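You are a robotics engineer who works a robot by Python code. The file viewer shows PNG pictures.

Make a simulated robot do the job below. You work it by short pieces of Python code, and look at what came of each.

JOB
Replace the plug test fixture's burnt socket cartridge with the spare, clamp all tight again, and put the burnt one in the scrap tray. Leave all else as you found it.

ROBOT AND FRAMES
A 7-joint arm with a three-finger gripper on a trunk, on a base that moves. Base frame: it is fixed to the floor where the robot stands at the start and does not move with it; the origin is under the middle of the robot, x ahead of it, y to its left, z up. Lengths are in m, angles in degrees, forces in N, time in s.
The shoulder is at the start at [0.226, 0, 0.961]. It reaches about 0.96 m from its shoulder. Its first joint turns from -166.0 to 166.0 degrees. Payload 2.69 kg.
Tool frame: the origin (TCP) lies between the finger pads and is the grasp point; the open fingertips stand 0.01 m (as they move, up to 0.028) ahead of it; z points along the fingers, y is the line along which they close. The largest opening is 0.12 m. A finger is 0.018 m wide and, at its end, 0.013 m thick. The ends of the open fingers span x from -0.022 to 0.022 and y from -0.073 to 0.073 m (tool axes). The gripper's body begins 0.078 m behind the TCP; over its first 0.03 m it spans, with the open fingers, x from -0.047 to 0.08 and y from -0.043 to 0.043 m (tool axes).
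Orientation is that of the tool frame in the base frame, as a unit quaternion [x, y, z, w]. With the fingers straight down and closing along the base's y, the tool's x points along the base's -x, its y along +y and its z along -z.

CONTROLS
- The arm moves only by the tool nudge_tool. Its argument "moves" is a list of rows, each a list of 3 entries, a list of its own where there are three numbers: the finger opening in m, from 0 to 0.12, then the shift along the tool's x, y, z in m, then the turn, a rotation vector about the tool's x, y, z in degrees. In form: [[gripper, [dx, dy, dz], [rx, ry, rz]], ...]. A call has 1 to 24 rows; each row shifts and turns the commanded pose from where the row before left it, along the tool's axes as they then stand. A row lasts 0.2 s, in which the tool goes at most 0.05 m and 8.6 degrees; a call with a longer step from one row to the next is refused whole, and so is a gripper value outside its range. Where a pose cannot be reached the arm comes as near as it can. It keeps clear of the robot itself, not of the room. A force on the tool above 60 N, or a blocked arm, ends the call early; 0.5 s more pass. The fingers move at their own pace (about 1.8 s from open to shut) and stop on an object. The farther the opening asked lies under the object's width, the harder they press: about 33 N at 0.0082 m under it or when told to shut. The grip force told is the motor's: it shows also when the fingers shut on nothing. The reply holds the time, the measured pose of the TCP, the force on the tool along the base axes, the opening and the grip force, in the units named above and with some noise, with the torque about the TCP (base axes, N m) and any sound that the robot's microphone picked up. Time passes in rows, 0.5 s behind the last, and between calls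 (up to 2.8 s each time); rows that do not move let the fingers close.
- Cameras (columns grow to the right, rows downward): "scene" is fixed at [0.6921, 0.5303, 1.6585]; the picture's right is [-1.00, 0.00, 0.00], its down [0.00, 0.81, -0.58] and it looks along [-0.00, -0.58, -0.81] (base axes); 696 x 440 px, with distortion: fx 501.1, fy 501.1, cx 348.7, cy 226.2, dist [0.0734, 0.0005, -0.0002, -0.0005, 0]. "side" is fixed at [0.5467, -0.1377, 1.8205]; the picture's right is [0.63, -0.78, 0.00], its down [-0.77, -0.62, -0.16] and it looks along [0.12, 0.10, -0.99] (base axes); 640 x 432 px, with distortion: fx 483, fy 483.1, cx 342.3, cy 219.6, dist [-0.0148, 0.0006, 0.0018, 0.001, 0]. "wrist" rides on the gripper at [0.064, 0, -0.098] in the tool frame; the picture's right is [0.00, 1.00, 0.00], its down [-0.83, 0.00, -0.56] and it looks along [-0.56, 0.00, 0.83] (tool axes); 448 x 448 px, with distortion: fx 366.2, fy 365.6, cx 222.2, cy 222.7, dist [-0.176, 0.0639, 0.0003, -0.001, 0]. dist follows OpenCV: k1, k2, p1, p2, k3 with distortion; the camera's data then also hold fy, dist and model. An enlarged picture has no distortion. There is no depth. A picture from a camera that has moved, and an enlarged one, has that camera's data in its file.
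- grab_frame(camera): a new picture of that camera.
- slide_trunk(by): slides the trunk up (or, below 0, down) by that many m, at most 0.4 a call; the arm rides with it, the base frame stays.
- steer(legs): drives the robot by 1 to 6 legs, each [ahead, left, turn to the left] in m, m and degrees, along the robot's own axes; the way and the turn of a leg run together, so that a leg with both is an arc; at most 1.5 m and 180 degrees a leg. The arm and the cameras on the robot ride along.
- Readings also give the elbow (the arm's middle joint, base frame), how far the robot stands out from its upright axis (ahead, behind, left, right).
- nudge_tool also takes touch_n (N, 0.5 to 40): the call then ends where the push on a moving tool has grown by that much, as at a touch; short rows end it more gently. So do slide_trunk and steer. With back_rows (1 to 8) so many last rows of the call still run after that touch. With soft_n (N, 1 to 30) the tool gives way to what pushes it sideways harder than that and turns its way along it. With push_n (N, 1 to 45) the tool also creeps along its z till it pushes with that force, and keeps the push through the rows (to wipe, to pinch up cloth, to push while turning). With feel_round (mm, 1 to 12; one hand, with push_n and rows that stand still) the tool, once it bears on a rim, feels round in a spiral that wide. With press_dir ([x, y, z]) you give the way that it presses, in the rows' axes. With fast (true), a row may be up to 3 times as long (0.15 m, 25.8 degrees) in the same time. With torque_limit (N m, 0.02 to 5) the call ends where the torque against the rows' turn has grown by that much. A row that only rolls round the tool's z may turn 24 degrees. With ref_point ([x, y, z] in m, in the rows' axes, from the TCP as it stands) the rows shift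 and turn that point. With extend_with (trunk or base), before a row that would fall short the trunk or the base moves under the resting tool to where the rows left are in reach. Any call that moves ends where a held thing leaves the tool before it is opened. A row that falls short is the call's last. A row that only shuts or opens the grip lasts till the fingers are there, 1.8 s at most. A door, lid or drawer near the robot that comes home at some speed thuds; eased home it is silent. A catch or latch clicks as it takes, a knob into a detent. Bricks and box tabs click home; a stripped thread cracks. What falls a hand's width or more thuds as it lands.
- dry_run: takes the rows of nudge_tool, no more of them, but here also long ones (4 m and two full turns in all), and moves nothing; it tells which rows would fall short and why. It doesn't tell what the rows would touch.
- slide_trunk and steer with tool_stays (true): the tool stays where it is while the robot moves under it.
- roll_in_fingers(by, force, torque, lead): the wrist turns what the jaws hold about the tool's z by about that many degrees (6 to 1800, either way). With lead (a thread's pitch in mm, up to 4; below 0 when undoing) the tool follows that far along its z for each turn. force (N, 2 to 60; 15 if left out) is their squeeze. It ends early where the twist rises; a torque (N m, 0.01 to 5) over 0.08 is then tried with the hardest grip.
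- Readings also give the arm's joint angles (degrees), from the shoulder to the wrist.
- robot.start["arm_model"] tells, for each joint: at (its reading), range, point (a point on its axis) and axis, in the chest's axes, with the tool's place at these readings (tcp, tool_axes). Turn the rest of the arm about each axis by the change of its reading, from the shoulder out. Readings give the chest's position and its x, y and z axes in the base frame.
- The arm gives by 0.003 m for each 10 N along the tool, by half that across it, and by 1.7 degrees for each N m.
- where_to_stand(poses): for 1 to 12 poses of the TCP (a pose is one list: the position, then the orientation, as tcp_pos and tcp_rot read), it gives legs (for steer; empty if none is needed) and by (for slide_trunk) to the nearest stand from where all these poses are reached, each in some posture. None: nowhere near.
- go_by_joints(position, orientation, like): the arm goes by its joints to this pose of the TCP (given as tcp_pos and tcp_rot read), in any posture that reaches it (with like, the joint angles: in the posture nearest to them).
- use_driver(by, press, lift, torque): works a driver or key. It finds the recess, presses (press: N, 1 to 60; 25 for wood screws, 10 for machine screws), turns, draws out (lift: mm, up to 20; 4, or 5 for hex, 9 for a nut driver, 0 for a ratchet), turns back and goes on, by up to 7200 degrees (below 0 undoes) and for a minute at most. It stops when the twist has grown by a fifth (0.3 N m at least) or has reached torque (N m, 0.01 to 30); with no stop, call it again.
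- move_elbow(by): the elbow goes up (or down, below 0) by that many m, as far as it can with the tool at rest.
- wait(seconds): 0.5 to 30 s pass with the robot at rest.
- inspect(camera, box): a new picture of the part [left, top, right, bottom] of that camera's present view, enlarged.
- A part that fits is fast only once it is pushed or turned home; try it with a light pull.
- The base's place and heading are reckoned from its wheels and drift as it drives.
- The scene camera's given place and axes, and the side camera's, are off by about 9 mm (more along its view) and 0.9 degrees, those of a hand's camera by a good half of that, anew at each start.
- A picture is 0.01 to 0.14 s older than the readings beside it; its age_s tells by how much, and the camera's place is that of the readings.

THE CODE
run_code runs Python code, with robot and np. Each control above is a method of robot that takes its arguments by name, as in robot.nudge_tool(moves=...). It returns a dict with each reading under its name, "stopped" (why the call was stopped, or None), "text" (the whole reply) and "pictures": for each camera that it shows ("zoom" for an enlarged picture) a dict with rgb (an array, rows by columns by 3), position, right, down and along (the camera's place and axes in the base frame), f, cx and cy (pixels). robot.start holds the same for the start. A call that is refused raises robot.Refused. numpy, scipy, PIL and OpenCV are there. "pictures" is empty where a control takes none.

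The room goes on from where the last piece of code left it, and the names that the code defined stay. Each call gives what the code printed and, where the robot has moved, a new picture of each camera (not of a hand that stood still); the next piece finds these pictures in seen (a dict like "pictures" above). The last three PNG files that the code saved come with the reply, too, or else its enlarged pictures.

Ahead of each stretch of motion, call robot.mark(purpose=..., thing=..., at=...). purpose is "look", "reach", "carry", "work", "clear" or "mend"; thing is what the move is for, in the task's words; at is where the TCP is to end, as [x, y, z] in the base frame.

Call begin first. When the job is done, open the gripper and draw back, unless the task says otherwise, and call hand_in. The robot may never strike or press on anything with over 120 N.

Request:
begin()

```text
The code runs in /workdir/runs/start0.
clock: 0.0
tcp_pos: [0.4088, 0.2832, 0.9692]
tcp_rot: [0.001, 1.0, 0.0, 0.001]
wrist_force: [0.0, -0.2, -0.5]
ft_torque: [-0.03, -0.01, 0.03]
opening: 0.1196
gripper_force: 0.1
joint angles: [8.4, 106.9, -58.0, 121.0, -57.8, 106.5, -57.6]
elbow: [0.5662, -0.022, 1.0833]
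trunk travel left (down, up): [-0.538, 0.075]
robot x, y, heading: [-0.0025, 0.0018, -0.1]
stands out: [0.641, 0.306, 0.365, 0.306]
chest position: [0.125, -0.0002, 0.9627]
chest axes: [[1.0, 0.0, 0.0], [0.0, 1.0, 0.0], [0.0, 0.0, 1.0]]
at 0 s; pictures: scene, wrist, side
```

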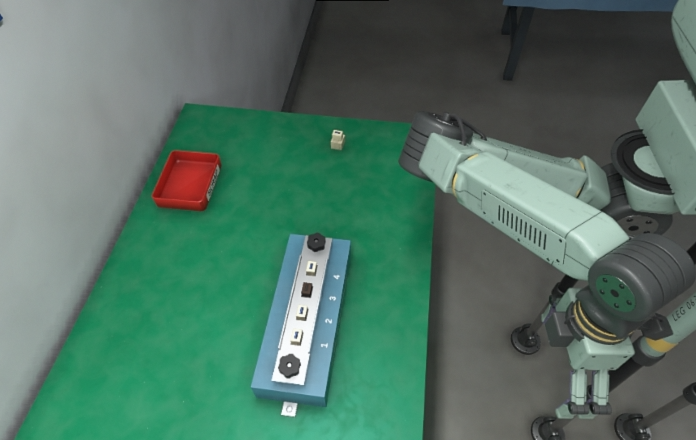

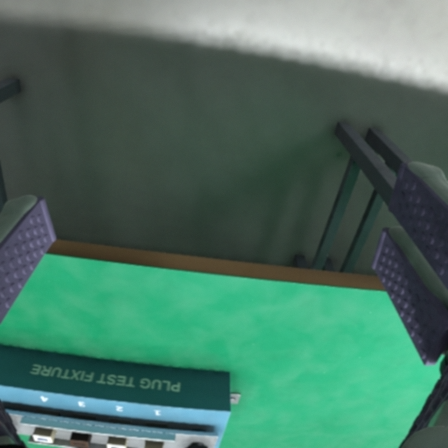

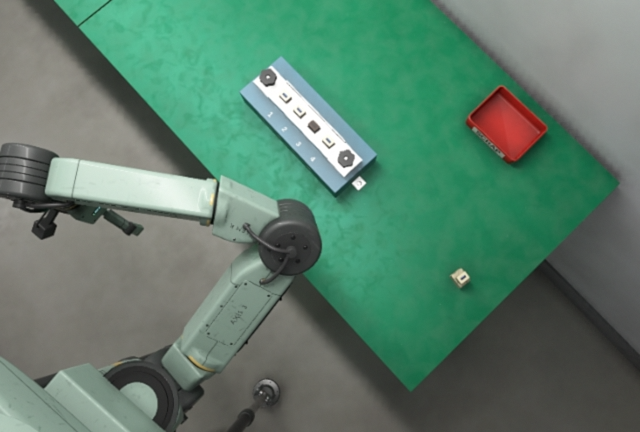

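```python
from PIL import Image
import cv2
def sv(p,name):
    Image.fromarray(p['rgb']).save(name)
r=robot.inspect(camera='scene',box=[230,220,380,425]); print(r['text']); z=r['pictures']['zoom']; print({k:(v if k!='rgb' else v.shape) for k,v in z.items()}); sv(z,'a.png')
r=robot.inspect(camera='side',box=[230,50,390,205]); z2=r['pictures']['zoom']; sv(z2,'b.png')
r=robot.inspect(camera='scene',box=[310,115,370,165]); z3=r['pictures']['zoom']; sv(z3,'c.png')
print(robot.start.keys()); print(robot.start['arm_model'])
```

```text
2.17 times; it has an f, cx and cy of its own
{'position': array([0.6921, 0.5303, 1.6585]), 'right': array([-1.    ,  0.0035,  0.    ]), 'down': array([ 0.0029,  0.8119, -0.5838]), 'along': array([-0.0021, -0.5838, -0.8119]), 'f': 1088.7, 'cx': 442.2, 'cy': 13.4, 'age_s': 0.033, 'rgb': (441, 696, 3)}
dict_keys(['stopped', 'text', 'clock', 'tcp_pos', 'tcp_rot', 'wrist_force', 'ft_torque', 'opening', 'gripper_force', 'joint angles', 'elbow', 'trunk travel left (down, up)', 'robot x, y, heading', 'stands out', 'chest position', 'chest axes', 'pictures', 'arm_model'])
{'at': [8.35, 106.93, -57.98, 121.01, -57.79, 106.54, -57.64], 'range': [[-164.0, 164.0], [-66.0, 124.0], [-147.0, 147.0], [2.0, 147.0], [-164.0, 164.0], [-115.0, 115.0], [-172.0, 172.0]], 'point': [[0.1, 0.0, 0.1], [0.1, 0.0, 0.0], [0.2022, -0.015, 0.0315], [0.4397, -0.0196, 0.1227], [0.4087, 0.0851, 0.1736], [0.2831, 0.2833, 0.2433], [0.2831, 0.2833, 0.1733]], 'axis': [[0.0, 0.0, -1.0], [-0.1453, -0.9894, 0.0], [0.9465, -0.139, 0.2912], [-0.3213, -0.4888, 0.8111], [-0.513, 0.8098, 0.2848], [-0.8448, -0.5351, 0.0], [-0.0001, 0.0002, -1.0]], 'slides': [False, False, False, False, False, False, False], 'tcp': [0.2831, 0.2834, 0.0079], 'tool_axes': [[-1.0, 0.0002, 0.0001], [0.0002, 1.0,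 0.0002], [-0.0001, 0.0002, -1.0]]}
at 0 s; pictures: a.png, b.png, c.png
```

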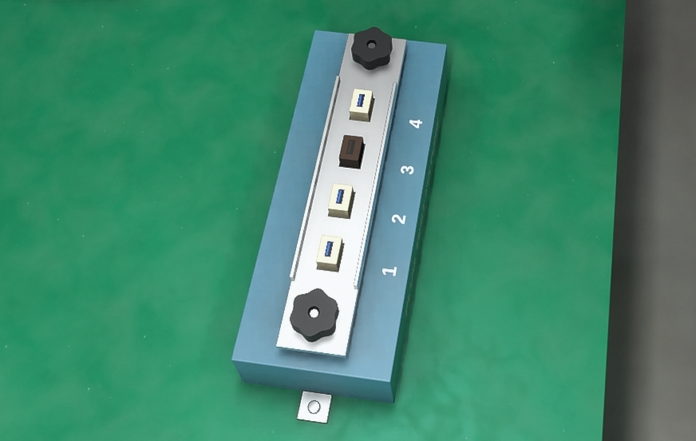

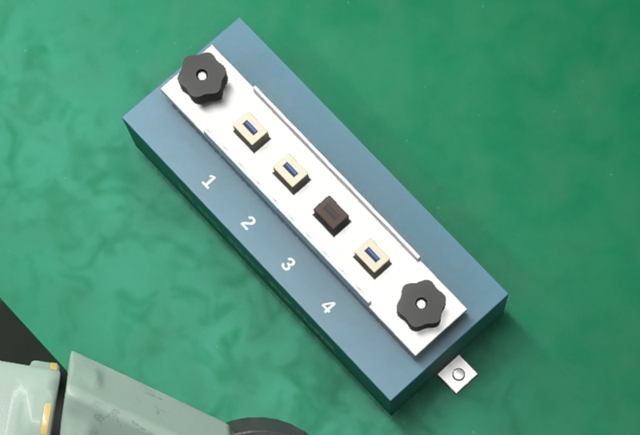

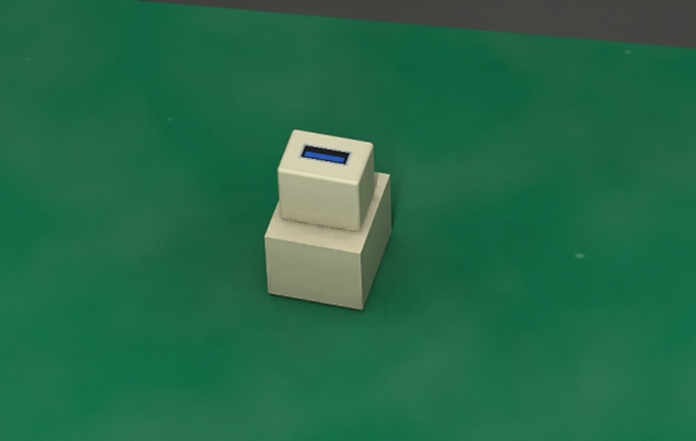

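```python
Z={}
def zoom(cam,box,name=None):
    r=robot.inspect(camera=cam,box=box); z=r['pictures']['zoom']
    if name: sv(z,name+'.png'); Z[name]=z
    return z
zoom('scene',[255,335,335,420],'sc_k1')
zoom('scene',[280,225,355,300],'sc_k2')
zoom('scene',[270,275,340,350],'sc_mid')
```

```text
at 0 s; pictures: sc_k1.png, sc_k2.png, sc_mid.png
```

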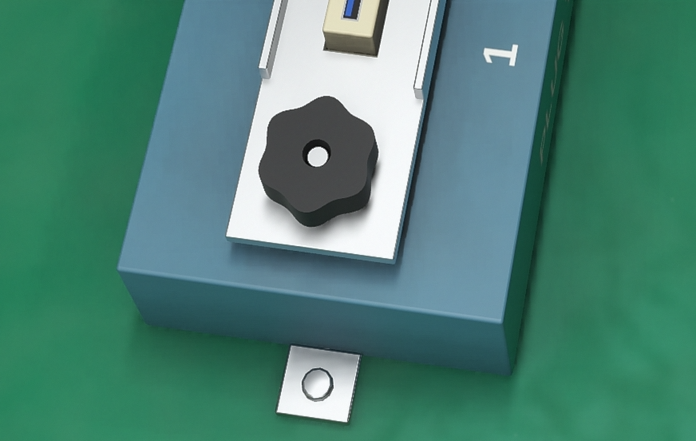

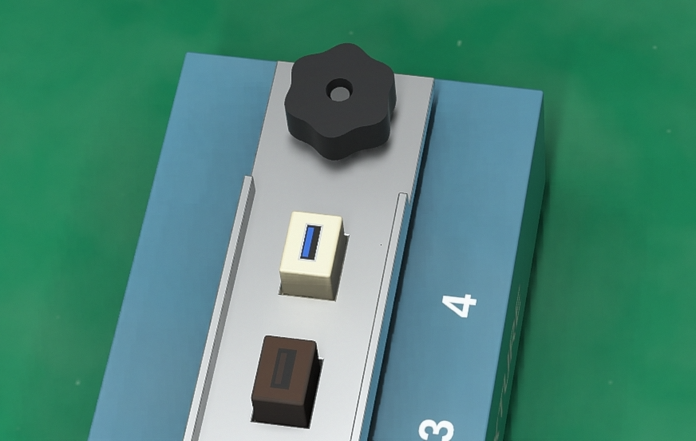

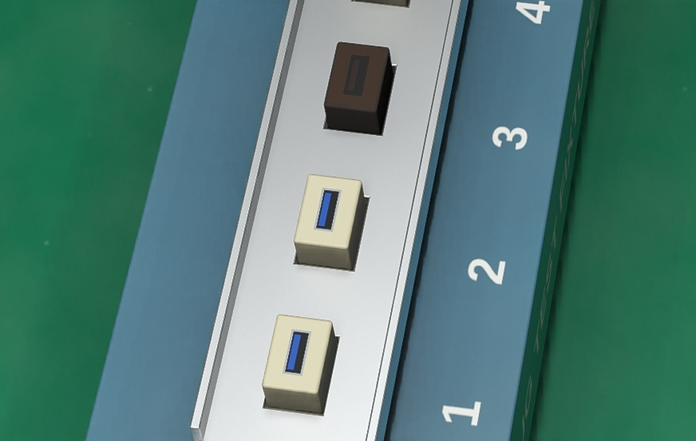

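```python
zoom('side',[238,52,318,122],'sd_k1')
zoom('side',[305,125,385,200],'sd_k2')
zoom('side',[440,260,482,296],'sd_sp')
```

```text
at 0 s; pictures: sd_k1.png, sd_k2.png, sd_sp.png
```

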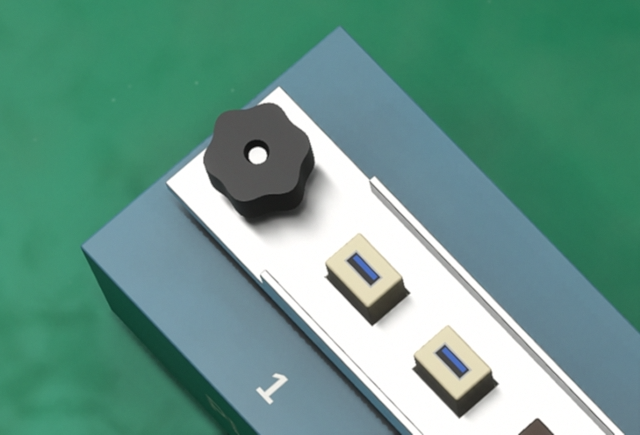

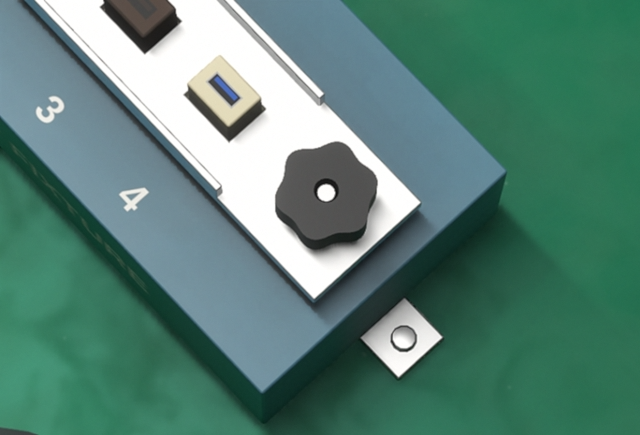

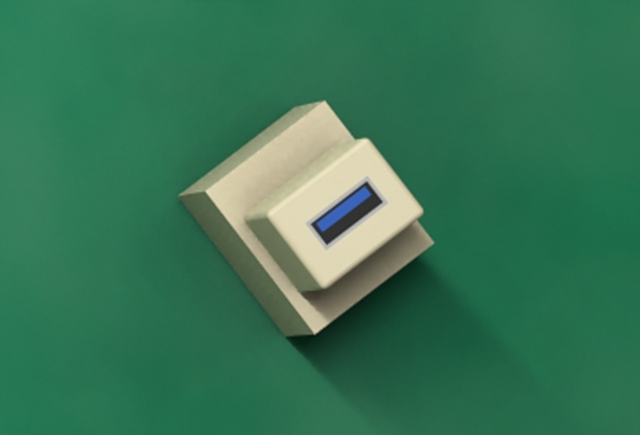

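```python
from scipy.spatial.transform import Rotation as R
np.set_printoptions(precision=4,suppress=True,linewidth=160)
Z['c']=z3; Z['a']=z; Z['b']=z2
def ray(p,uv):
    if 'dist' in p and p.get('dist') is not None:
        K=np.array([[p['f'],0,p['cx']],[0,p.get('fy',p['f']),p['cy']],[0,0,1]])
        x,y=cv2.undistortPoints(np.array([[uv]],float),K,np.array(p['dist'],float))[0,0]
    else:
        x=(uv[0]-p['cx'])/p['f']; y=(uv[1]-p['cy'])/p['f']
    d=np.array(p['along'])+x*np.array(p['right'])+y*np.array(p['down'])
    return np.array(p['position']),d/np.linalg.norm(d)
def tri(*obs):
    A=np.zeros((3,3));b=np.zeros(3);rs=[]
    for p,uv in obs:
        if isinstance(p,str): p=Z[p]
        o,d=ray(p,uv); M=np.eye(3)-np.outer(d,d); A+=M;b+=M@o; rs.append((o,M))
    X=np.linalg.solve(A,b)
    return X,[round(float(np.linalg.norm(M@(X-o)))*1000,1) for o,M in rs]
def onz(p,uv,zz):
    if isinstance(p,str): p=Z[p]
    o,d=ray(p,uv); return o+d*(zz-o[2])/d[2]
P={'k1':(('sc_k1',(316.5,153)),('sd_k1',(256,153))),
'k2':(('sc_k2',(339.5,90)),('sd_k2',(325.5,190))),
's1':(('sc_k1',(317.5,156.5)),('sd_k1',(257.5,155.5))),
's2':(('sc_k2',(340,94)),('sd_k2',(326.5,192))),
'box++':(('sc_k1',(118,268)),('sd_k1',(340,26))),
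'box-+':(('sc_k1',(503,322)),('sd_k1',(82,247))),
'box+-':(('sc_k2',(187,52)),('sd_k2',(507,174))),
'box--':(('sc_k2',(543,91)),('sd_k2',(263,393))),
'pl++':(('sc_k1',(226,237)),('sd_k1',(279,87))),
'pl-+':(('sc_k1',(395,259)),('sd_k1',(166,182))),
'pl+-':(('sc_k2',(277,61)),('sd_k2',(421,204))),
'pl--':(('sc_k2',(433,78)),('sd_k2',(313,300))),
'c4':(('sc_k2',(311,242)),('sd_k2',(224,89))),
'c1':(('sc_mid',(297,352)),('sd_k1',(363,268))),
'c2':(('sc_mid',(328,209)),('sd_k1',(452,361))),
'c3':(('sc_mid',(357,75)),('b',(331,212))),
'sp':(('c',(325,155)),('sd_sp',(347,213))),
'sp_base_a':(('c',(265,236)),('sd_sp',(325,101))),
'sp_base_b':(('c',(361,252)),('sd_sp',(205,193))),
'sp_base_c':(('c',(390,175)),('sd_sp',(315,334))),
'sp_foot_b':(('c',(363,309)),('sd_sp',(179,196))),
}
T={}
for k,v in P.items():
    X,e=tri(*v); T[k]=X; print(k,X,e)
print({k:(v if k!='rgb' else v.shape) for k,v in robot.start['pictures']['wrist'].items()})
zoom('scene',[140,140,240,220],'sc_tr');zoom('side',[455,78,560,172],'sd_tr'); zoom('wrist',[0,320,260,448],'w0')
```

```text
k1 [0.786  0.2511 0.9115] [4.0, 4.0]
k2 [0.7529 0.0233 0.912 ] [4.1, 4.1]
s1 [0.7861 0.2512 0.9091] [4.2, 4.2]
s2 [0.7531 0.0231 0.9095] [4.2, 4.2]
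box++ [0.8473 0.273  0.877 ] [4.6, 4.6]
box-+ [0.7325 0.2896 0.8777] [4.5, 4.5]
box+- [ 0.8055 -0.0161  0.876 ] [4.1, 4.1]
box-- [0.6908 0.001  0.8782] [4.5, 4.5]
pl++ [0.8136 0.2688 0.8913] [4.4, 4.4]
pl-+ [0.7639 0.2758 0.8928] [4.7, 4.7]
pl+- [ 0.7745 -0.0017  0.8915] [3.9, 3.9]
pl-- [0.7249 0.0058 0.8926] [3.9, 3.9]
c4 [0.7602 0.0735 0.9054] [4.3, 4.3]
c1 [0.7788 0.2011 0.9055] [4.4, 4.4]
c2 [0.7725 0.1584 0.9055] [4.3, 4.3]
c3 [0.7663 0.1159 0.9052] [4.2, 4.2]
sp [ 0.7185 -0.3     0.8656] [4.2, 4.2]
sp_base_a [ 0.7342 -0.2892  0.848 ] [4.3, 4.3]
sp_base_b [ 0.7096 -0.2827  0.8486] [4.3, 4.3]
sp_base_c [ 0.7023 -0.3107  0.8484] [4.4, 4.4]
sp_foot_b [ 0.7096 -0.2825  0.8283] [4.6, 4.6]
{'position': array([0.3455, 0.2834, 1.0679]), 'right': array([-0.0035,  1.    ,  0.0004]), 'down': array([0.8308, 0.0026, 0.5567]), 'along': array([ 0.5567,  0.0023, -0.8308]), 'f': 366.2, 'cx': 222.2, 'cy': 222.7, 'fy': 365.6, 'dist': array([-0.176 ,  0.0639,  0.0003, -0.001 ,  0.    ]), 'model': 'radial', 'age_s': 0.034, 'rgb': (448, 448, 3)}
at 0 s; pictures: sc_tr.png, sd_tr.png, w0.png
```

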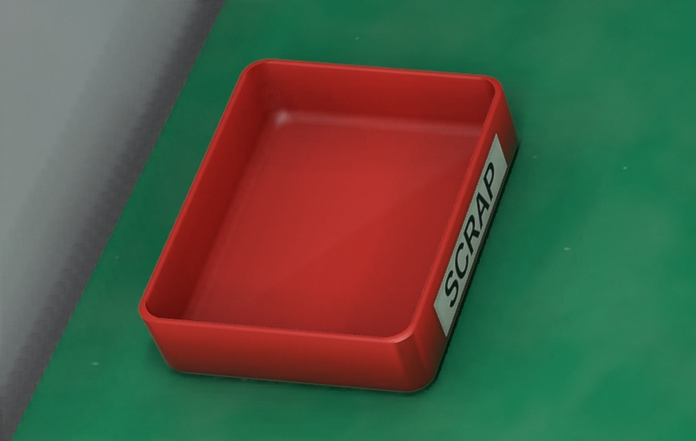

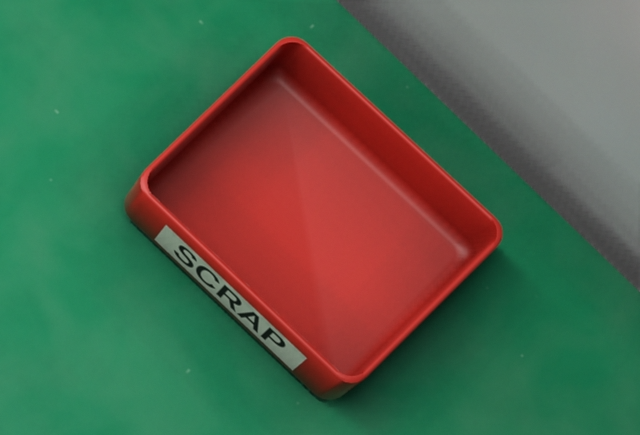

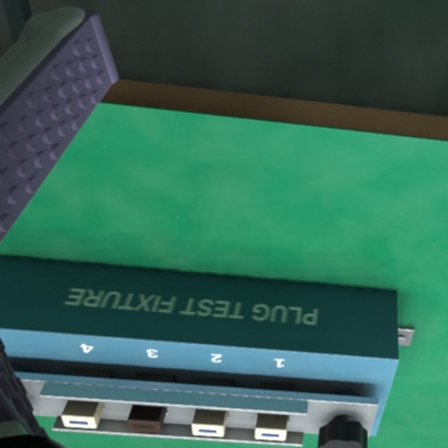

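```python
P2={'tr++':(('sc_tr',(143,314)),('sd_tr',(290,38))),
'tr-+':(('sc_tr',(407,339)),('sd_tr',(141,181))),
'tr--':(('sc_tr',(498,79)),('sd_tr',(352,381))),
'tr+-':(('sc_tr',(252,62)),('sd_tr',(501,233)))}
for k,v in P2.items():
    X,e=tri(*v); T[k]=X; print(k,X,e)
trc=np.mean([T[k] for k in P2],0); print(trc)
S=robot.start['pictures']
for uv in [(184,103),(412,123),(432,240),(423,438)]: print('table',onz(S['scene'],uv,0.828))
for uv in [(412,390),(619,184),(55,0),(290,280)]: print('table',onz(S['side'],uv,0.828))
R0=R.from_matrix(np.array([[-1,0,0],[0,1,0],[0,0,-1.]]))
def ori(yaw): return R.from_euler('z',yaw,degrees=True)*R0
def pose(p,yaw): return list(map(float,p))+list(map(float,ori(yaw).as_quat()))
for yaw in (-98.2,81.8):
    ps=[pose([0.786,0.251,0.905],-8),pose([0.753,0.023,0.905],-8),pose([0.766,0.116,0.90],yaw),pose([0.766,0.116,0.98],yaw),pose([0.7185,-0.3,0.86],yaw+83.4),pose([trc[0],trc[1],0.865],yaw),pose([trc[0],trc[1],0.94],yaw)]
    print(robot.where_to_stand(poses=ps)['text'])
    print(robot.where_to_stand(poses=ps[:5])['text'])
```

```text
tr++ [ 1.0943 -0.1242  0.8555] [4.5, 4.5]
tr-+ [ 0.9947 -0.1117  0.8562] [5.4, 5.4]
tr-- [ 0.9787 -0.2411  0.8582] [4.4, 4.4]
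tr+- [ 1.0792 -0.2537  0.8552] [4.1, 4.1]
[ 1.0367 -0.1827  0.8563]
table [ 1.0908 -0.4389  0.828 ]
table [ 0.5379 -0.3694  0.828 ]
table [ 0.5236 -0.0323  0.828 ]
table [0.5762 0.3376 0.828 ]
table [ 0.4896 -0.3601  0.828 ]
table [ 1.0945 -0.4468  0.828 ]
table [0.6523 0.7847 0.828 ]
table [ 0.504 -0.035  0.828]
legs: [[0.3, -0.075, 0.0]]
by: 0.0
legs: [[0.075, 0.0, 0.0]]
by: 0.0
legs: [[0.3, -0.075, 0.0]]
by: 0.0
legs: [[0.075, 0.0, 0.0]]
by: 0.0
at 0 s; pictures: scene, wrist, side
```

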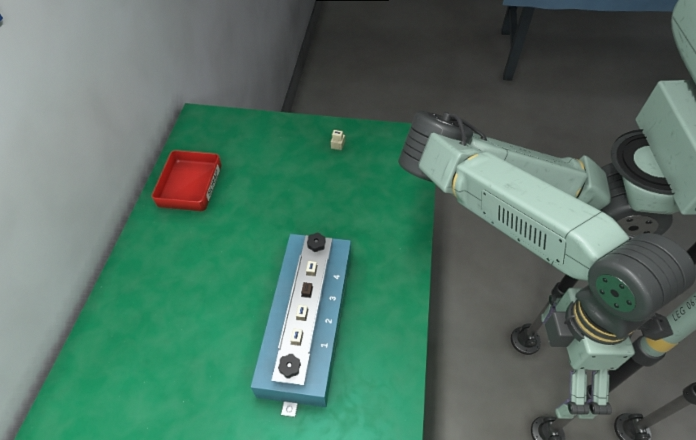

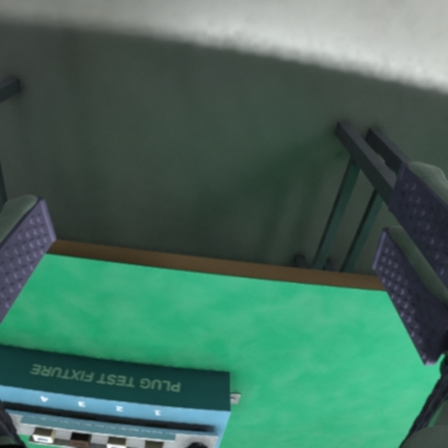

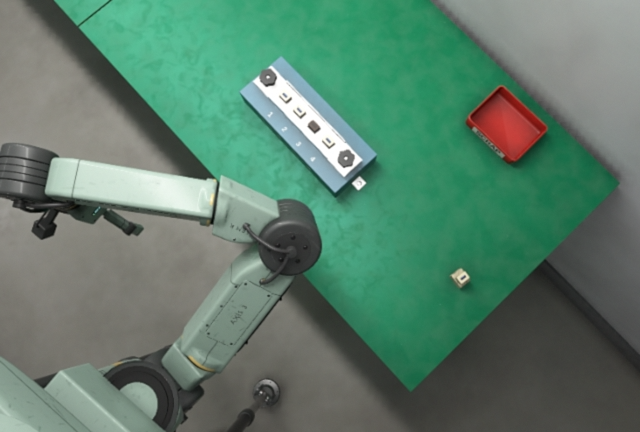

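```python
r=robot.grab_frame(camera='wrist'); print(r['text'], r.keys())
for i in range(3):
    r=robot.grab_frame(camera='wrist'); p=r['pictures']['wrist']; print(p['position'],p['along'],p['right'])
def rows_between(p0,Ra,p1,Rb,g):
    d=Ra.inv().apply(np.array(p1)-np.array(p0)); rv=(Ra.inv()*Rb).as_rotvec(degrees=True)
    return [float(g),[float(x) for x in d],[float(x) for x in rv]]
def dry(seq,p0,Ra,shift=(0,0,0)):
    rows=[]
    for p,yaw in seq:
        p=np.array(p)-np.array(shift); Rb=ori(yaw)
        rows.append(rows_between(p0,Ra,p,Rb,0.06)); p0,Ra=p,Rb
    return robot.dry_run(moves=rows)
p0=np.array(robot.start['tcp_pos']); Ra=R.from_quat(robot.start['tcp_rot'])
for yaw in (-98.2,81.8):
    seq=[([0.786,0.251,0.97],-8),([0.786,0.251,0.905],-8),([0.805,0.38,0.85],-8),([0.753,0.023,0.97],-8),([0.753,0.023,0.905],-8),([0.735,-0.1,0.85],-8),([0.769,0.137,0.95],yaw),([0.769,0.137,0.90],yaw),([0.91,0.117,0.84],yaw),([0.766,0.116,0.90],yaw),([0.766,0.116,0.96],yaw),([1.03,-0.18,0.93],yaw),([1.03,-0.18,0.865],yaw),([0.7185,-0.3,0.93],yaw+83.4),([0.7185,-0.3,0.86],yaw+83.4),([0.766,0.116,0.96],yaw)]
    r=dry(seq,p0,Ra,(0.19,-0.04,0)); print(r['text'])
```

```text
taken dict_keys(['stopped', 'text', 'taken', 'pictures'])
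[0.3455 0.2834 1.0679] [ 0.5567  0.0023 -0.8308] [-0.0035  1.      0.0004]
[0.3455 0.2834 1.0679] [ 0.5567  0.0023 -0.8308] [-0.0035  1.      0.0004]
[0.3455 0.2834 1.0679] [ 0.5567  0.0023 -0.8308] [-0.0035  1.      0.0004]
every row is in reach
would fall short: row 9, 10, 12, 13, 14, 15, 16 (row 9: joint 6, 7 at its end (1 is at the shoulder); short by 0.137 m and 0.0 degrees; another posture of the arm reaches the last pose; with extend_with the robot looks for a place from which the rows are in reach)
at 0 s; pictures: scene, wrist, side
```

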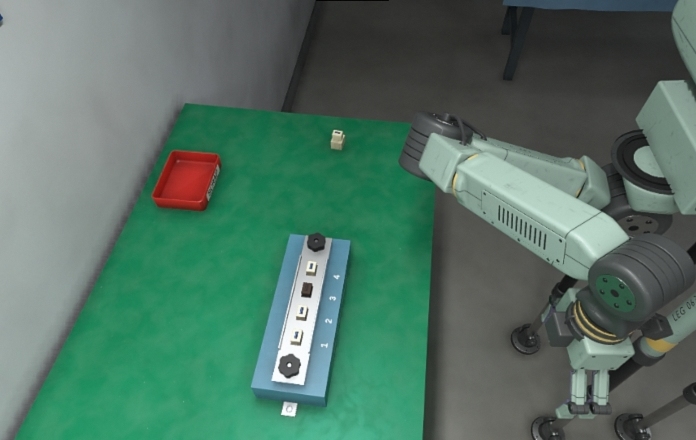

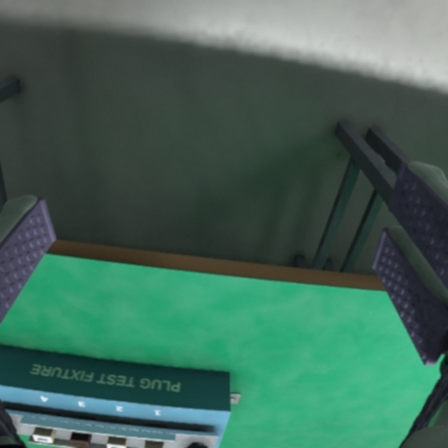

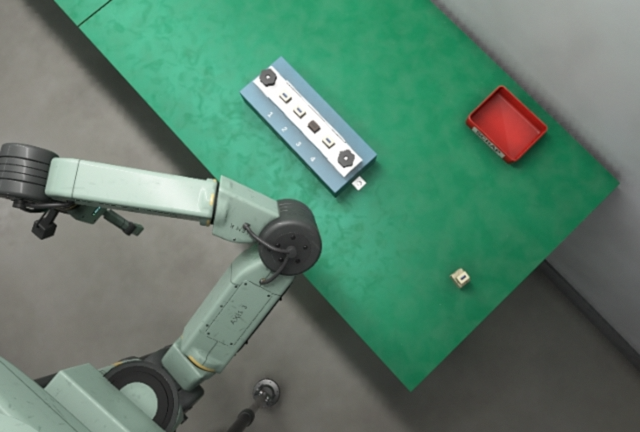

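```python
LOG=[]
def st(r,show=True):
    global last
    last=r; LOG.append({k:v for k,v in r.items() if k!='pictures'})
    if show: print(r['text'])
    return r
robot.mark(purpose='reach',thing='clamp knob at socket 1 of the plug test fixture',at=[0.786,0.251,0.905])
r=st(robot.steer(legs=[[0.19,-0.04,0]]))
```

```text
clock: 1.8
tcp_pos: [0.5935, 0.2452, 0.9697]
tcp_rot: [0.001, 1.0, 0.0, 0.001]
wrist_force: [0.2, -0.1, 0.4]
ft_torque: [0.03, 0.03, -0.01]
opening: 0.1196
gripper_force: 0.0
joint angles: [8.3, 106.9, -58.0, 121.0, -57.8, 106.5, -57.6]
elbow: [0.7495, -0.0546, 1.0838]
trunk travel left (down, up): [-0.538, 0.075]
robot x, y, heading: [0.1814, -0.0392, -0.4]
stands out: [0.642, 0.306, 0.365, 0.306]
chest position: [0.3091, -0.0369, 0.9614]
chest axes: [[1.0, -0.0009, -0.0002], [0.0009, 1.0, 0.0], [0.0002, 0.0, 1.0]]
at 2 s; pictures: scene, wrist, side
```

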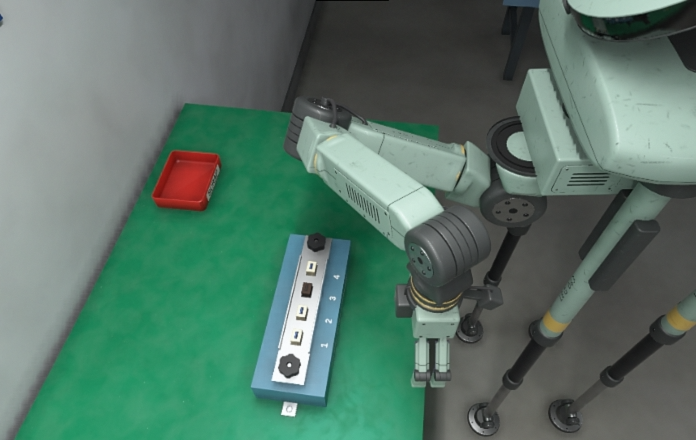

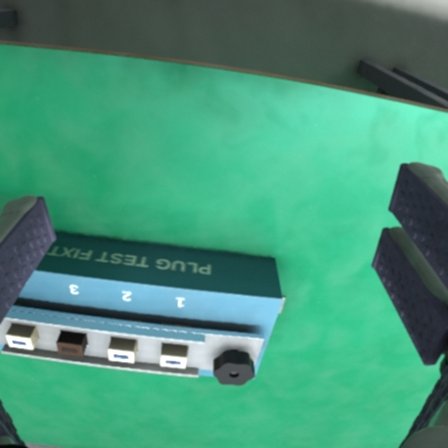

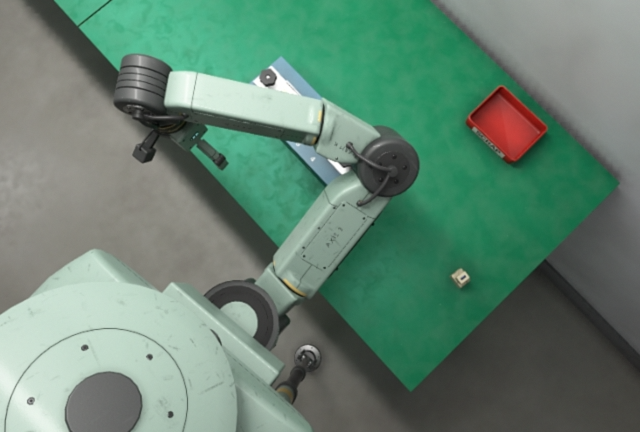

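```python
def wz(box,name):
    z=zoom('wrist',box,name); z['tcp']=np.array(last['tcp_pos']); z['rot']=np.array(last['tcp_rot']); return z
z=wz([150,260,300,410],'w1a'); print({k:(v if k!='rgb' else v.shape) for k,v in z.items()})
wz([0,260,150,410],'w1b')
zoom('scene',[385,275,505,395],'sc_h1')
print(repr(last['tcp_pos']),repr(last['tcp_rot']),repr(last['joint angles']))
```

```text
{'position': array([0.5299, 0.2453, 1.0676]), 'right': array([-0.0035,  1.    ,  0.0002]), 'down': array([0.8313, 0.0027, 0.5558]), 'along': array([ 0.5558,  0.0021, -0.8313]), 'f': 1021.0, 'cx': 215.1, 'cy': -104.3, 'age_s': 0.029, 'rgb': (448, 448, 3), 'tcp': array([0.5935, 0.2452, 0.9697]), 'rot': array([0.001, 1.   , 0.   , 0.001])}
[0.5935, 0.2452, 0.9697] [0.001, 1.0, 0.0, 0.001] [8.3, 106.9, -58.0, 121.0, -57.8, 106.5, -57.6]
at 2 s; pictures: w1a.png, w1b.png, sc_h1.png
```

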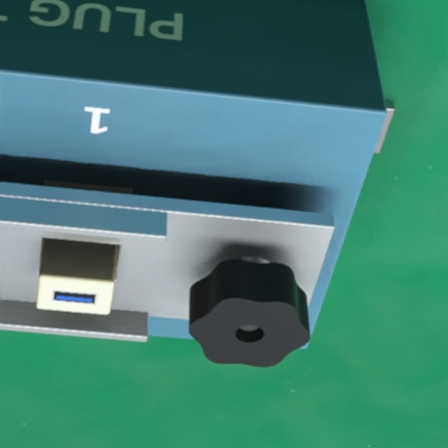

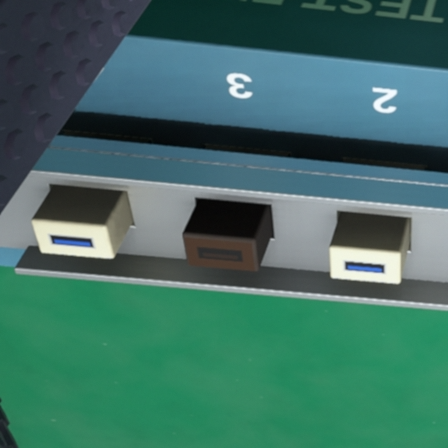

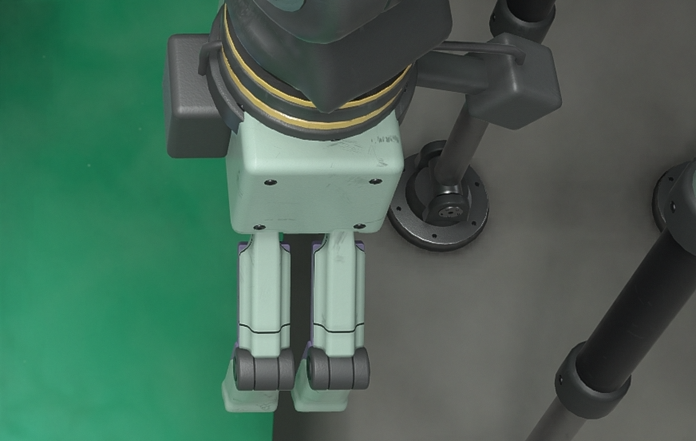

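```python
def proj(p,X):
    if isinstance(p,str): p=Z[p]
    d=np.asarray(X)-np.array(p['position'])
    x=d@np.array(p['right']);y=d@np.array(p['down']);w=d@np.array(p['along'])
    x=x/w;y=y/w
    if p.get('dist') is not None:
        k1,k2,p1,p2,k3=p['dist']; r2=x*x+y*y; s=1+k1*r2+k2*r2*r2+k3*r2**3
        x,y=x*s+2*p1*x*y+p2*(r2+2*x*x),y*s+p1*(r2+2*y*y)+2*p2*x*y
    return np.stack([p['f']*x+p['cx'],p.get('fy',p['f'])*y+p['cy']],-1)
def ortho(p,c,half=0.03,n=480,grid=True):
    # top view: right=+x, up=+y
    if isinstance(p,str): p=Z[p]
    s=np.linspace(-half,half,n); X,Y=np.meshgrid(s,-s)
    W=np.stack([c[0]+X,c[1]+Y,np.full_like(X,c[2])],-1)
    uv=proj(p,W).astype(np.float32)
    im=cv2.remap(np.ascontiguousarray(p['rgb']),uv[...,0],uv[...,1],cv2.INTER_CUBIC)
    return im
def gam(im,g=0.55): return (255*(im/255.)**g).astype(np.uint8)
c1=onz('sc_k1',(316.5,153),0.9115); c2=onz('sc_k2',(339.5,90),0.912)
d1=onz('sd_k1',(256,153),0.9115); d2=onz('sd_k2',(325.5,190),0.912)
ims=[gam(ortho('sc_k1',c1)),gam(ortho('sc_k2',c2)),gam(ortho('sd_k1',d1)),gam(ortho('sd_k2',d2))]
for im in ims:
    for a in range(0,360,30):
        cv2.line(im,(240,240),(int(240+200*np.cos(np.radians(a))),int(240-200*np.sin(np.radians(a)))),(255,255,0),1)
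    for rr in (15,20): cv2.circle(im,(240,240),rr*8,(255,0,0),1)
Image.fromarray(np.vstack([np.hstack(ims[:2]),np.hstack(ims[2:])])).save('o.png')
print(tri(('sc_k1',(316.5,153)),('w1a',(249,332.5))),tri(('sd_k1',(256,153)),('w1a',(249,332.5))))
```

```text
(array([0.7818, 0.2527, 0.9051]), [2.9, 2.9]) (array([0.7939, 0.2565, 0.8961]), [0.7, 0.7])
at 2 s; pictures: o.png
```

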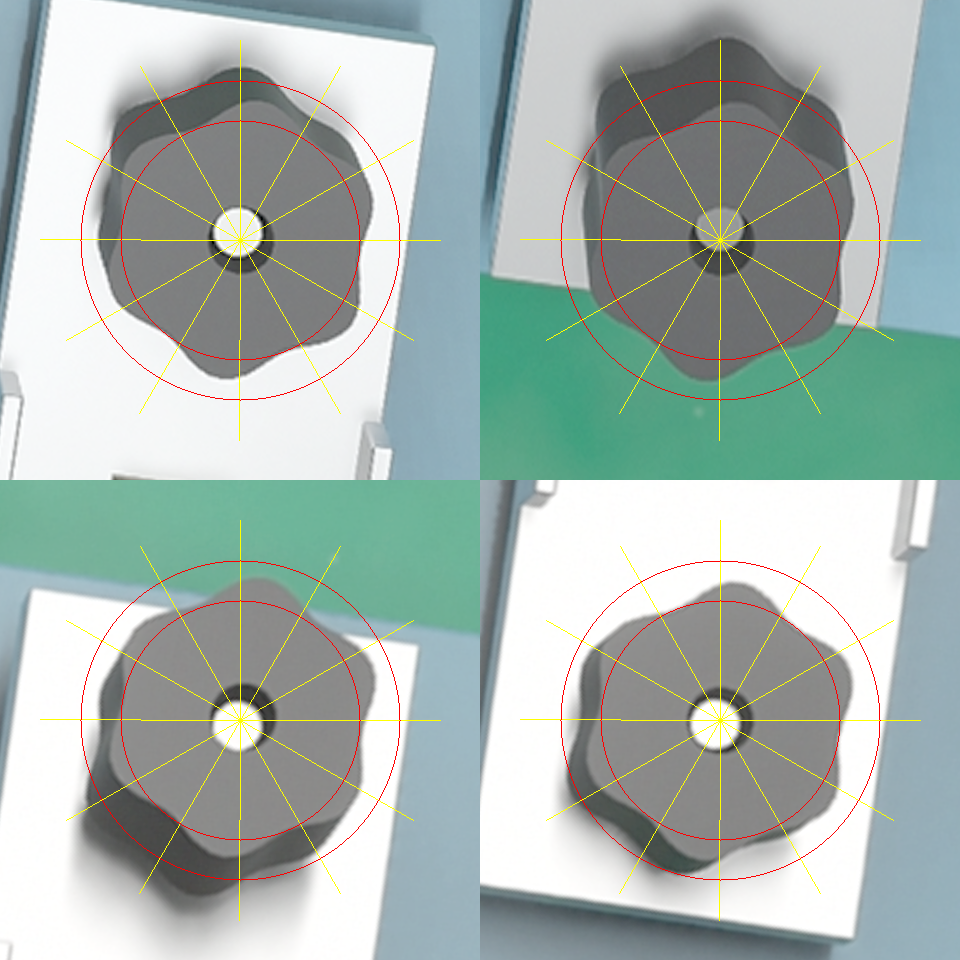

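```python
from scipy.spatial.transform import Slerp
th=np.radians(33.7)
Mc=np.array([[0,1,0],[-np.cos(th),0,-np.sin(th)],[-np.sin(th),0,np.cos(th)]]).T
tc=np.array([0.0634,0,-0.0983])
def tool_from_cam(p):
    Rc=np.array([p['right'],p['down'],p['along']]).T
    Rt=R.from_matrix(Rc@Mc.T)
    return np.array(p['position'])-Rt.apply(tc),Rt
CAL=[]
def now():
    p=robot.grab_frame(camera='wrist')['pictures']['wrist']
    return tool_from_cam(p)
def yaw_of(Rt):
    y=Rt.apply([0,1,0]); return (np.degrees(np.arctan2(y[1],y[0]))-90+180)%360-180
def tilt_of(Rt): return np.degrees(Rt.apply([0,0,1])[:2])
def brief(r):
    p,Rt=now()
    CAL.append((p,Rt,np.array(r['tcp_pos']),np.array(r['tcp_rot'])))
    skip=('tcp_rot','elbow','trunk travel','robot x','stands out','chest axes','clock')
    print(' | '.join(l for l in r['text'].split('\n') if not l.startswith(skip)))
    print('   pose',p,'yaw %.2f'%yaw_of(Rt),'tilt',tilt_of(Rt),'elbow',r.get('elbow'))
def smooth_path(pts,rad=0.03):
    pts=[np.array(p,float) for p in pts]; out=[pts[0]]
    for i in range(1,len(pts)-1):
        a,b,c=pts[i-1],pts[i],pts[i+1]
        la,lc=np.linalg.norm(a-b),np.linalg.norm(c-b)
        rr=rad[i-1] if hasattr(rad,'__len__') else rad
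        ra=min(rr,la*(0.9 if i==1 else 0.5)); rc=min(rr,lc*(0.9 if i==len(pts)-2 else 0.5))
        s=b+(a-b)/max(la,1e-9)*ra; e=b+(c-b)/max(lc,1e-9)*rc
        for t in np.linspace(0,1,12): out.append((1-t)**2*s+2*t*(1-t)*b+t*t*e)
    out.append(pts[-1]); out=np.array(out)
    L=np.r_[0,np.cumsum(np.linalg.norm(np.diff(out,axis=0),axis=1))]
    return out,L
def plan(way,yaw,g,vmax=0.04,rad=0.03,rot_win=(0,1),n=None,g0=None,g_at=0.0,Rb=None,start=None,wmax=8.3):
    p0,Ra=start or now()
    Rb=ori(yaw) if Rb is None else Rb
    path,L=smooth_path([p0]+list(way),rad)
    rv=(Rb*Ra.inv()).as_rotvec()
    for N in ([n] if n else range(2,60)):
        t=(np.arange(N)+0.5)/N
        k=min(0.5,2.5/N); v=np.minimum(1,np.minimum(t,1-t)/k); s=np.r_[0,np.cumsum(v)]/v.sum()
        ps=np.stack([np.interp(s*L[-1],L,path[:,i]) for i in range(3)],1)
        u=np.clip((s-rot_win[0])/(rot_win[1]-rot_win[0]),0,1)
        if np.linalg.norm(np.diff(ps,axis=0),axis=1).max()<=vmax and np.degrees(np.linalg.norm(rv))*np.diff(u).max()<=wmax: break
    Rs=[R.from_rotvec(rv*x)*Ra for x in u]
    return [rows_between(ps[i],Rs[i],ps[i+1],Rs[i+1],g if (g0 is None or s[i]>=g_at) else g0) for i in range(N)]
def go(way,yaw,g,kw={},**a):
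    rows=plan(way,yaw,g,**a)
    print('rows',len(rows))
    for i in range(0,len(rows),24):
        r=st(robot.nudge_tool(moves=rows[i:i+24],**kw),False)
        if r['stopped']: break
    brief(r); return r
wz([0,150,150,300],'f_open_L'); wz([298,140,448,290],'f_open_R')
robot.mark(purpose='reach',thing='clamp knob at socket 1',at=[0.785,0.253,0.92])
r=go([[0.783,0.254,0.975]],-38.2,0.05)
```

```text
rows 8
tcp_pos: [0.7805, 0.2526, 0.9748] | wrist_force: [-0.3, -0.1, 0.2] | ft_torque: [-0.03, -0.02, 0.04] | opening: 0.0495 | gripper_force: 0.0 | joint angles: [14.8, 111.4, -71.2, 96.5, -65.9, 104.9, -53.3] | joints allow a turn about the tool's z of: [230.0, -120.0] | chest position: [0.31, -0.037, 0.9618]
   pose [0.7813 0.2533 0.974 ] yaw -38.06 tilt [ 0.2447 -0.0439] elbow [0.738, -0.0912, 1.105]
at 4 s; pictures: scene, wrist, side, f_open_L.png, f_open_R.png
```

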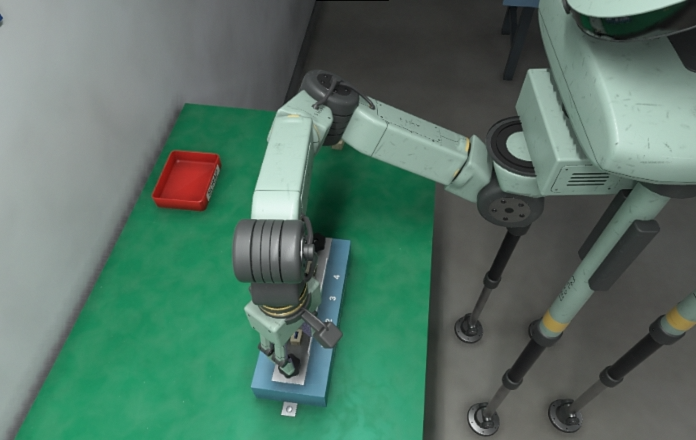

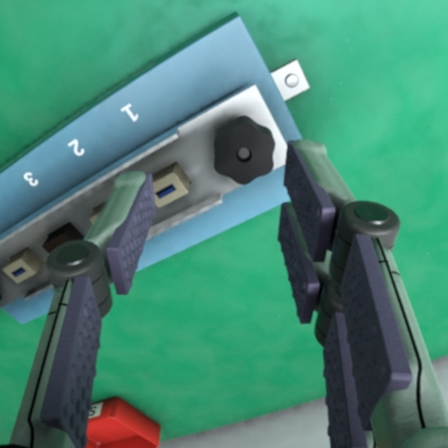

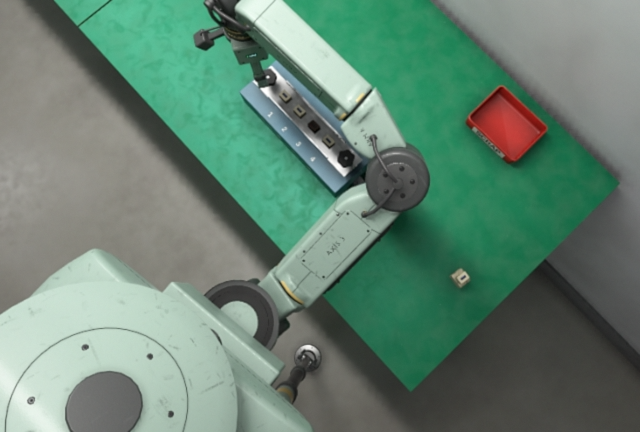

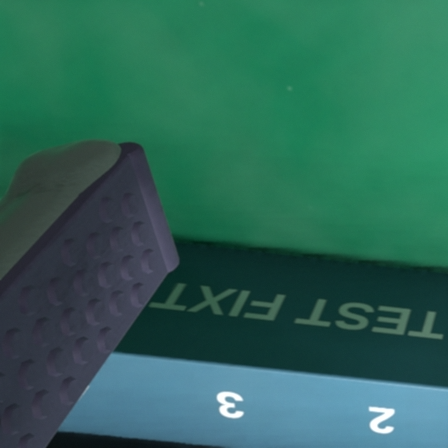

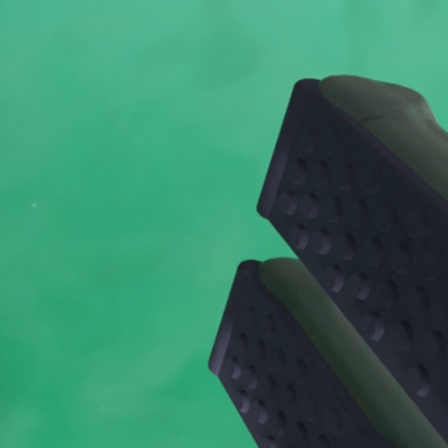

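```python
wz([195,45,345,195],'w2a'); wz([90,150,240,300],'w2b'); wz([220,130,420,330],'w2c')
```

```text
at 4 s; pictures: w2a.png, w2b.png, w2c.png
```

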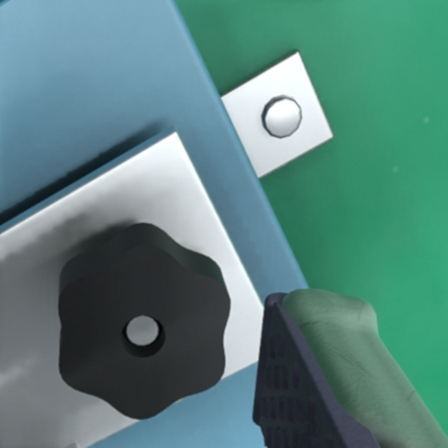

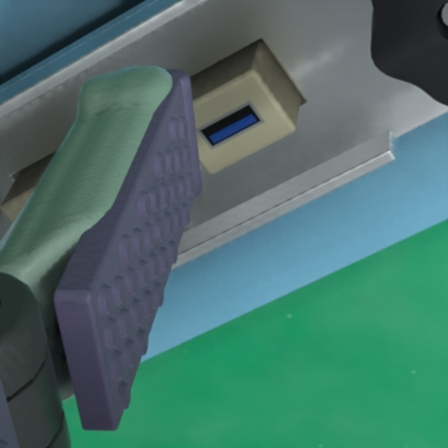

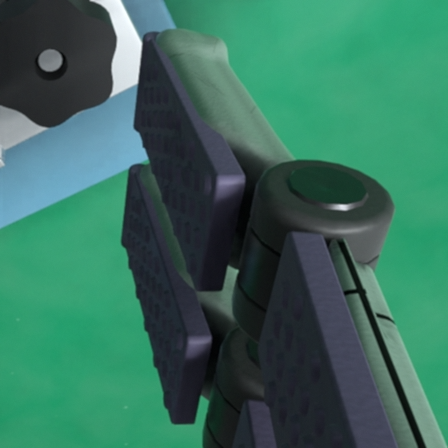

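```python
wz([0,150,150,300],'w2d'); wz([110,0,260,150],'w2e'); zoom('scene',[235,300,345,400],'sc_h2')
```

```text
at 4 s; pictures: w2d.png, w2e.png, sc_h2.png
```

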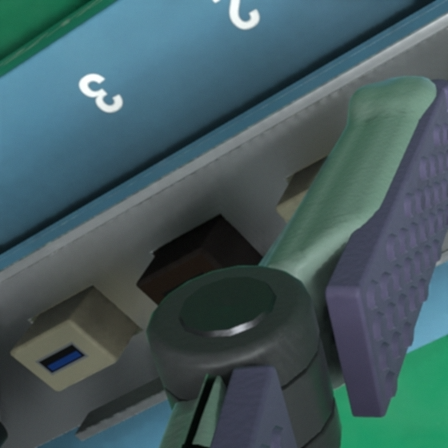

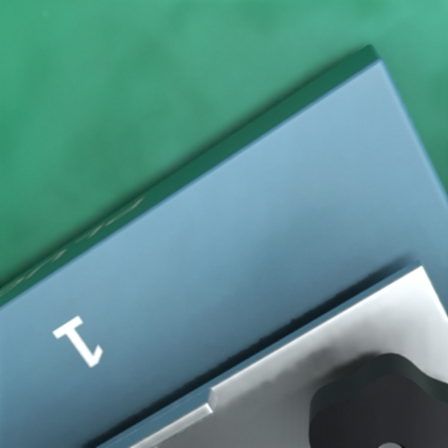

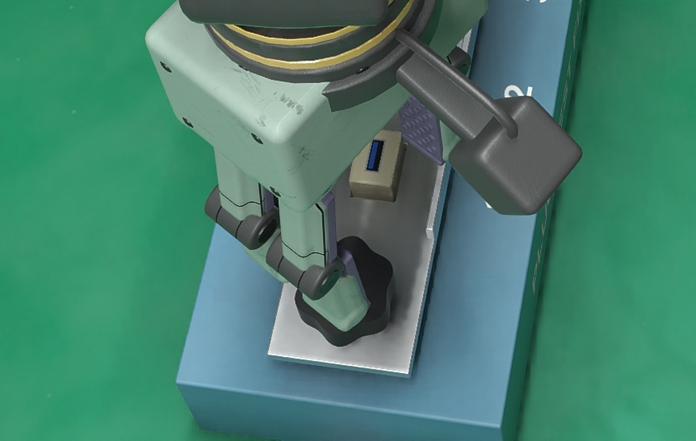

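```python
from scipy.optimize import least_squares
OBS=[]
for k,v in {**P,**P2}.items():
    if k.startswith('tr'): continue
    for im,uv in v: OBS.append((k,im,uv))
OBS+=[('k1','w1a',(249,332.5)),('k1','w2a',(144,336)),('s1','w2a',(142.5,330.5)),('box-+','w1a',(386,111)),('box-+','w2e',(381,60)),
('pl-+','w1a',(334,226)),('pl-+','w2a',(176,132)),('c1','w1a',(74.5,297.5)),('c1','w2b',(231.5,126)),('c4','w1b',(72,241)),('c4','w2d',(62,359)),
('c2','w1b',(364.5,268)),('c3','w1b',(220,255)),('ts1','w2a',(282,116)),('ts1','sc_k1',(317.5,383)),('tb1','w2a',(298,52)),('tb1','sc_k1',(349,421)),('tb2','w2a',(333,137)),('tb2','sc_k1',(276,412))]
FOBS=[('f_open_L',0,0.009,-1,(141,145)),('f_open_L',0,-0.009,-1,(180,266)),('f_open_R',0,0.022,1,(296,80)),('f_open_R',0,0.004,1,(256,212)),('f_open_R',0,-0.004,1,(240,261)),('f_open_R',0,-0.022,1,(207,369)),
('w2b',1,0.009,-1,(190,71)),('w2b',1,-0.009,-1,(202,190)),('w2c',1,0.022,1,(143,33)),('w2c',1,0.004,1,(134,128)),('w2c',1,-0.004,1,(130,165)),('w2c',1,-0.022,1,(121,245))]
FOP=[0.1196,0.0495]
def camof(p):
    pos=np.array(p['position'])
    if np.linalg.norm(pos-[0.6921,0.5303,1.6585])<0.03: return 'scene'
    if np.linalg.norm(pos-[0.5467,-0.1377,1.8205])<0.03: return 'side'
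    return 'wrist'
CC={'scene':np.zeros(6),'side':np.zeros(6),'wrist':np.zeros(6)}
FIX={c:robot.start['pictures'][c] for c in ('scene','side')}
def corr(p,C=None):
    if isinstance(p,str): p=Z[p]
    C=C or CC; cam=camof(p); c=C[cam]; q=dict(p); b=FIX.get(cam,p)
    Rc=np.array([b['right'],b['down'],b['along']]).T
    q['position']=np.array(b['position'])+Rc@c[:3]
    Rn=Rc@R.from_rotvec(c[3:]).as_matrix()
    q['right'],q['down'],q['along']=Rn.T
    return q
LEVEL=[('k1','k2'),('s1','s2'),('box++','box-+','box+-','box--'),('pl++','pl-+','pl+-','pl--'),('c1','c2','c3','c4'),('tb1','tb2')]
KNOWN=[]
def bundle(verbose=True):
    names=sorted({o[0] for o in OBS})
    X0=[T[n] if n in T else tri(*[(corr(im),uv) for k,im,uv in OBS if k==n])[0] for n in names]
    x0=np.r_[CC['scene'],CC['side'],CC['wrist'],0.010,0.025,0,np.ravel(X0)]
    def un(x): return {'scene':x[:6],'side':x[6:12],'wrist':x[12:18]},x[18:21],dict(zip(names,x[21:].reshape(-1,3)))
    def res(x,det=False):
        C,f,X=un(x); out=[]; cache={}
        for k,im,uv in OBS:
            if im not in cache: cache[im]=corr(im,C)
            e=proj(cache[im],X[k])-uv; out+=list(e/1.2)
            if det and np.abs(e).max()>2: print(k,im,e)
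        for im,j,xx,s,uv in FOBS:
            pt,Rt=tool_from_cam(Z[im]); W=pt+Rt.apply([xx,s*(FOP[j]/2+f[2]),f[j]])
            e=proj(corr(im,C),W)-uv; out+=list(e/3.0)
            if det and np.abs(e).max()>2: print(im,xx,e)
        for c in ('scene','side'): out+=list(C[c][:3]/0.008)+list(C[c][3:]/np.radians(0.7))
        out+=list(C['wrist'][:3]/0.004)+list(C['wrist'][3:]/np.radians(0.4))
        out+=[(f[0]-0.010)/0.001,(f[1]-0.025)/0.005,f[2]/0.0007]
        for g in LEVEL:
            zz=np.array([X[k][2] for k in g]); out+=list((zz-zz.mean())/0.0004)
        for k,ax,v,sg in KNOWN: out.append((X[k][ax]-v)/sg)
        return np.array(out)
    s=least_squares(res,x0,x_scale=0.001,loss='soft_l1',f_scale=1.5)
    C,f,X=un(s.x); CC.update(C); T.update(X)
    sd=np.sqrt(np.diag(np.linalg.inv(s.jac.T@s.jac)))
    if verbose:
        res(s.x,True)
        for c in C: print(c,C[c][:3]*1000,np.degrees(C[c][3:]))
        print('wrist sd',sd[12:15]*1000,np.degrees(sd[15:18]),'finger',f,'cost',s.cost)
        for i,n in enumerate(names): print(n,X[n],(sd[21+3*i:24+3*i]*1000).round(1))
bundle()
print(Z['sc_h2']['position'])
```

```text
f_open_R -0.004 [0.0155 2.3074]
scene [-3.2901 12.0789 -4.2251] [-0.1412 -0.5898  0.3599]
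side [ 0.8161 -2.0941 -0.0343] [-0.1756  0.0962 -0.0532]
wrist [ 1.2562 -5.7613 -1.0413] [ 0.1095  0.1344 -0.072 ]
wrist sd [0.4181 0.6673 1.0089] [0.1714 0.1454 0.1049] finger [0.0098 0.0276 0.0001] cost 12.382061562493336
box++ [0.8605 0.2809 0.8513] [0.6 0.5 1.4]
box+- [ 0.8177 -0.0156  0.851 ] [0.7 0.8 1.4]
box-+ [0.7426 0.298  0.8512] [0.4 0.4 1.3]
box-- [0.7    0.0016 0.8512] [0.7 0.8 1.4]
c1 [0.7899 0.207  0.8806] [0.3 0.3 1.3]
c2 [0.7835 0.1633 0.8807] [0.4 0.4 1.3]
c3 [0.7772 0.1198 0.8808] [0.5 0.5 1.3]
c4 [0.771  0.0762 0.8805] [0.4 0.5 1.3]
k1 [0.7973 0.2584 0.8869] [0.4 0.3 1.3]
k2 [0.7636 0.0247 0.887 ] [0.6 0.7 1.4]
pl++ [0.8257 0.2765 0.8664] [0.5 0.5 1.4]
pl+- [ 0.7858 -0.0009  0.8664] [0.7 0.8 1.4]
pl-+ [0.7749 0.2836 0.8667] [0.4 0.4 1.3]
pl-- [0.735  0.0066 0.8666] [0.7 0.8 1.4]
s1 [0.7972 0.2584 0.8844] [0.4 0.4 1.4]
s2 [0.7637 0.0244 0.8845] [0.6 0.7 1.4]
sp [ 0.7291 -0.3084  0.8371] [1.3 2.  2.8]
sp_base_a [ 0.7453 -0.2972  0.819 ] [1.3 2.  2.9]
sp_base_b [ 0.7199 -0.2906  0.8194] [1.3 2.  2.8]
sp_base_c [ 0.7126 -0.3196  0.8189] [1.4 2.2 3.1]
sp_foot_b [ 0.7202 -0.2906  0.7983] [1.4 2.1 3. ]
tb1 [0.7931 0.3132 0.8013] [0.6 0.6 2.3]
tb2 [0.8159 0.3101 0.8012] [0.7 0.6 2.3]
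ts1 [0.8029 0.3024 0.804 ] [0.7 0.6 2.5]
[0.6921 0.5303 1.6585]
at 4 s; pictures: none, as the robot has not moved
```

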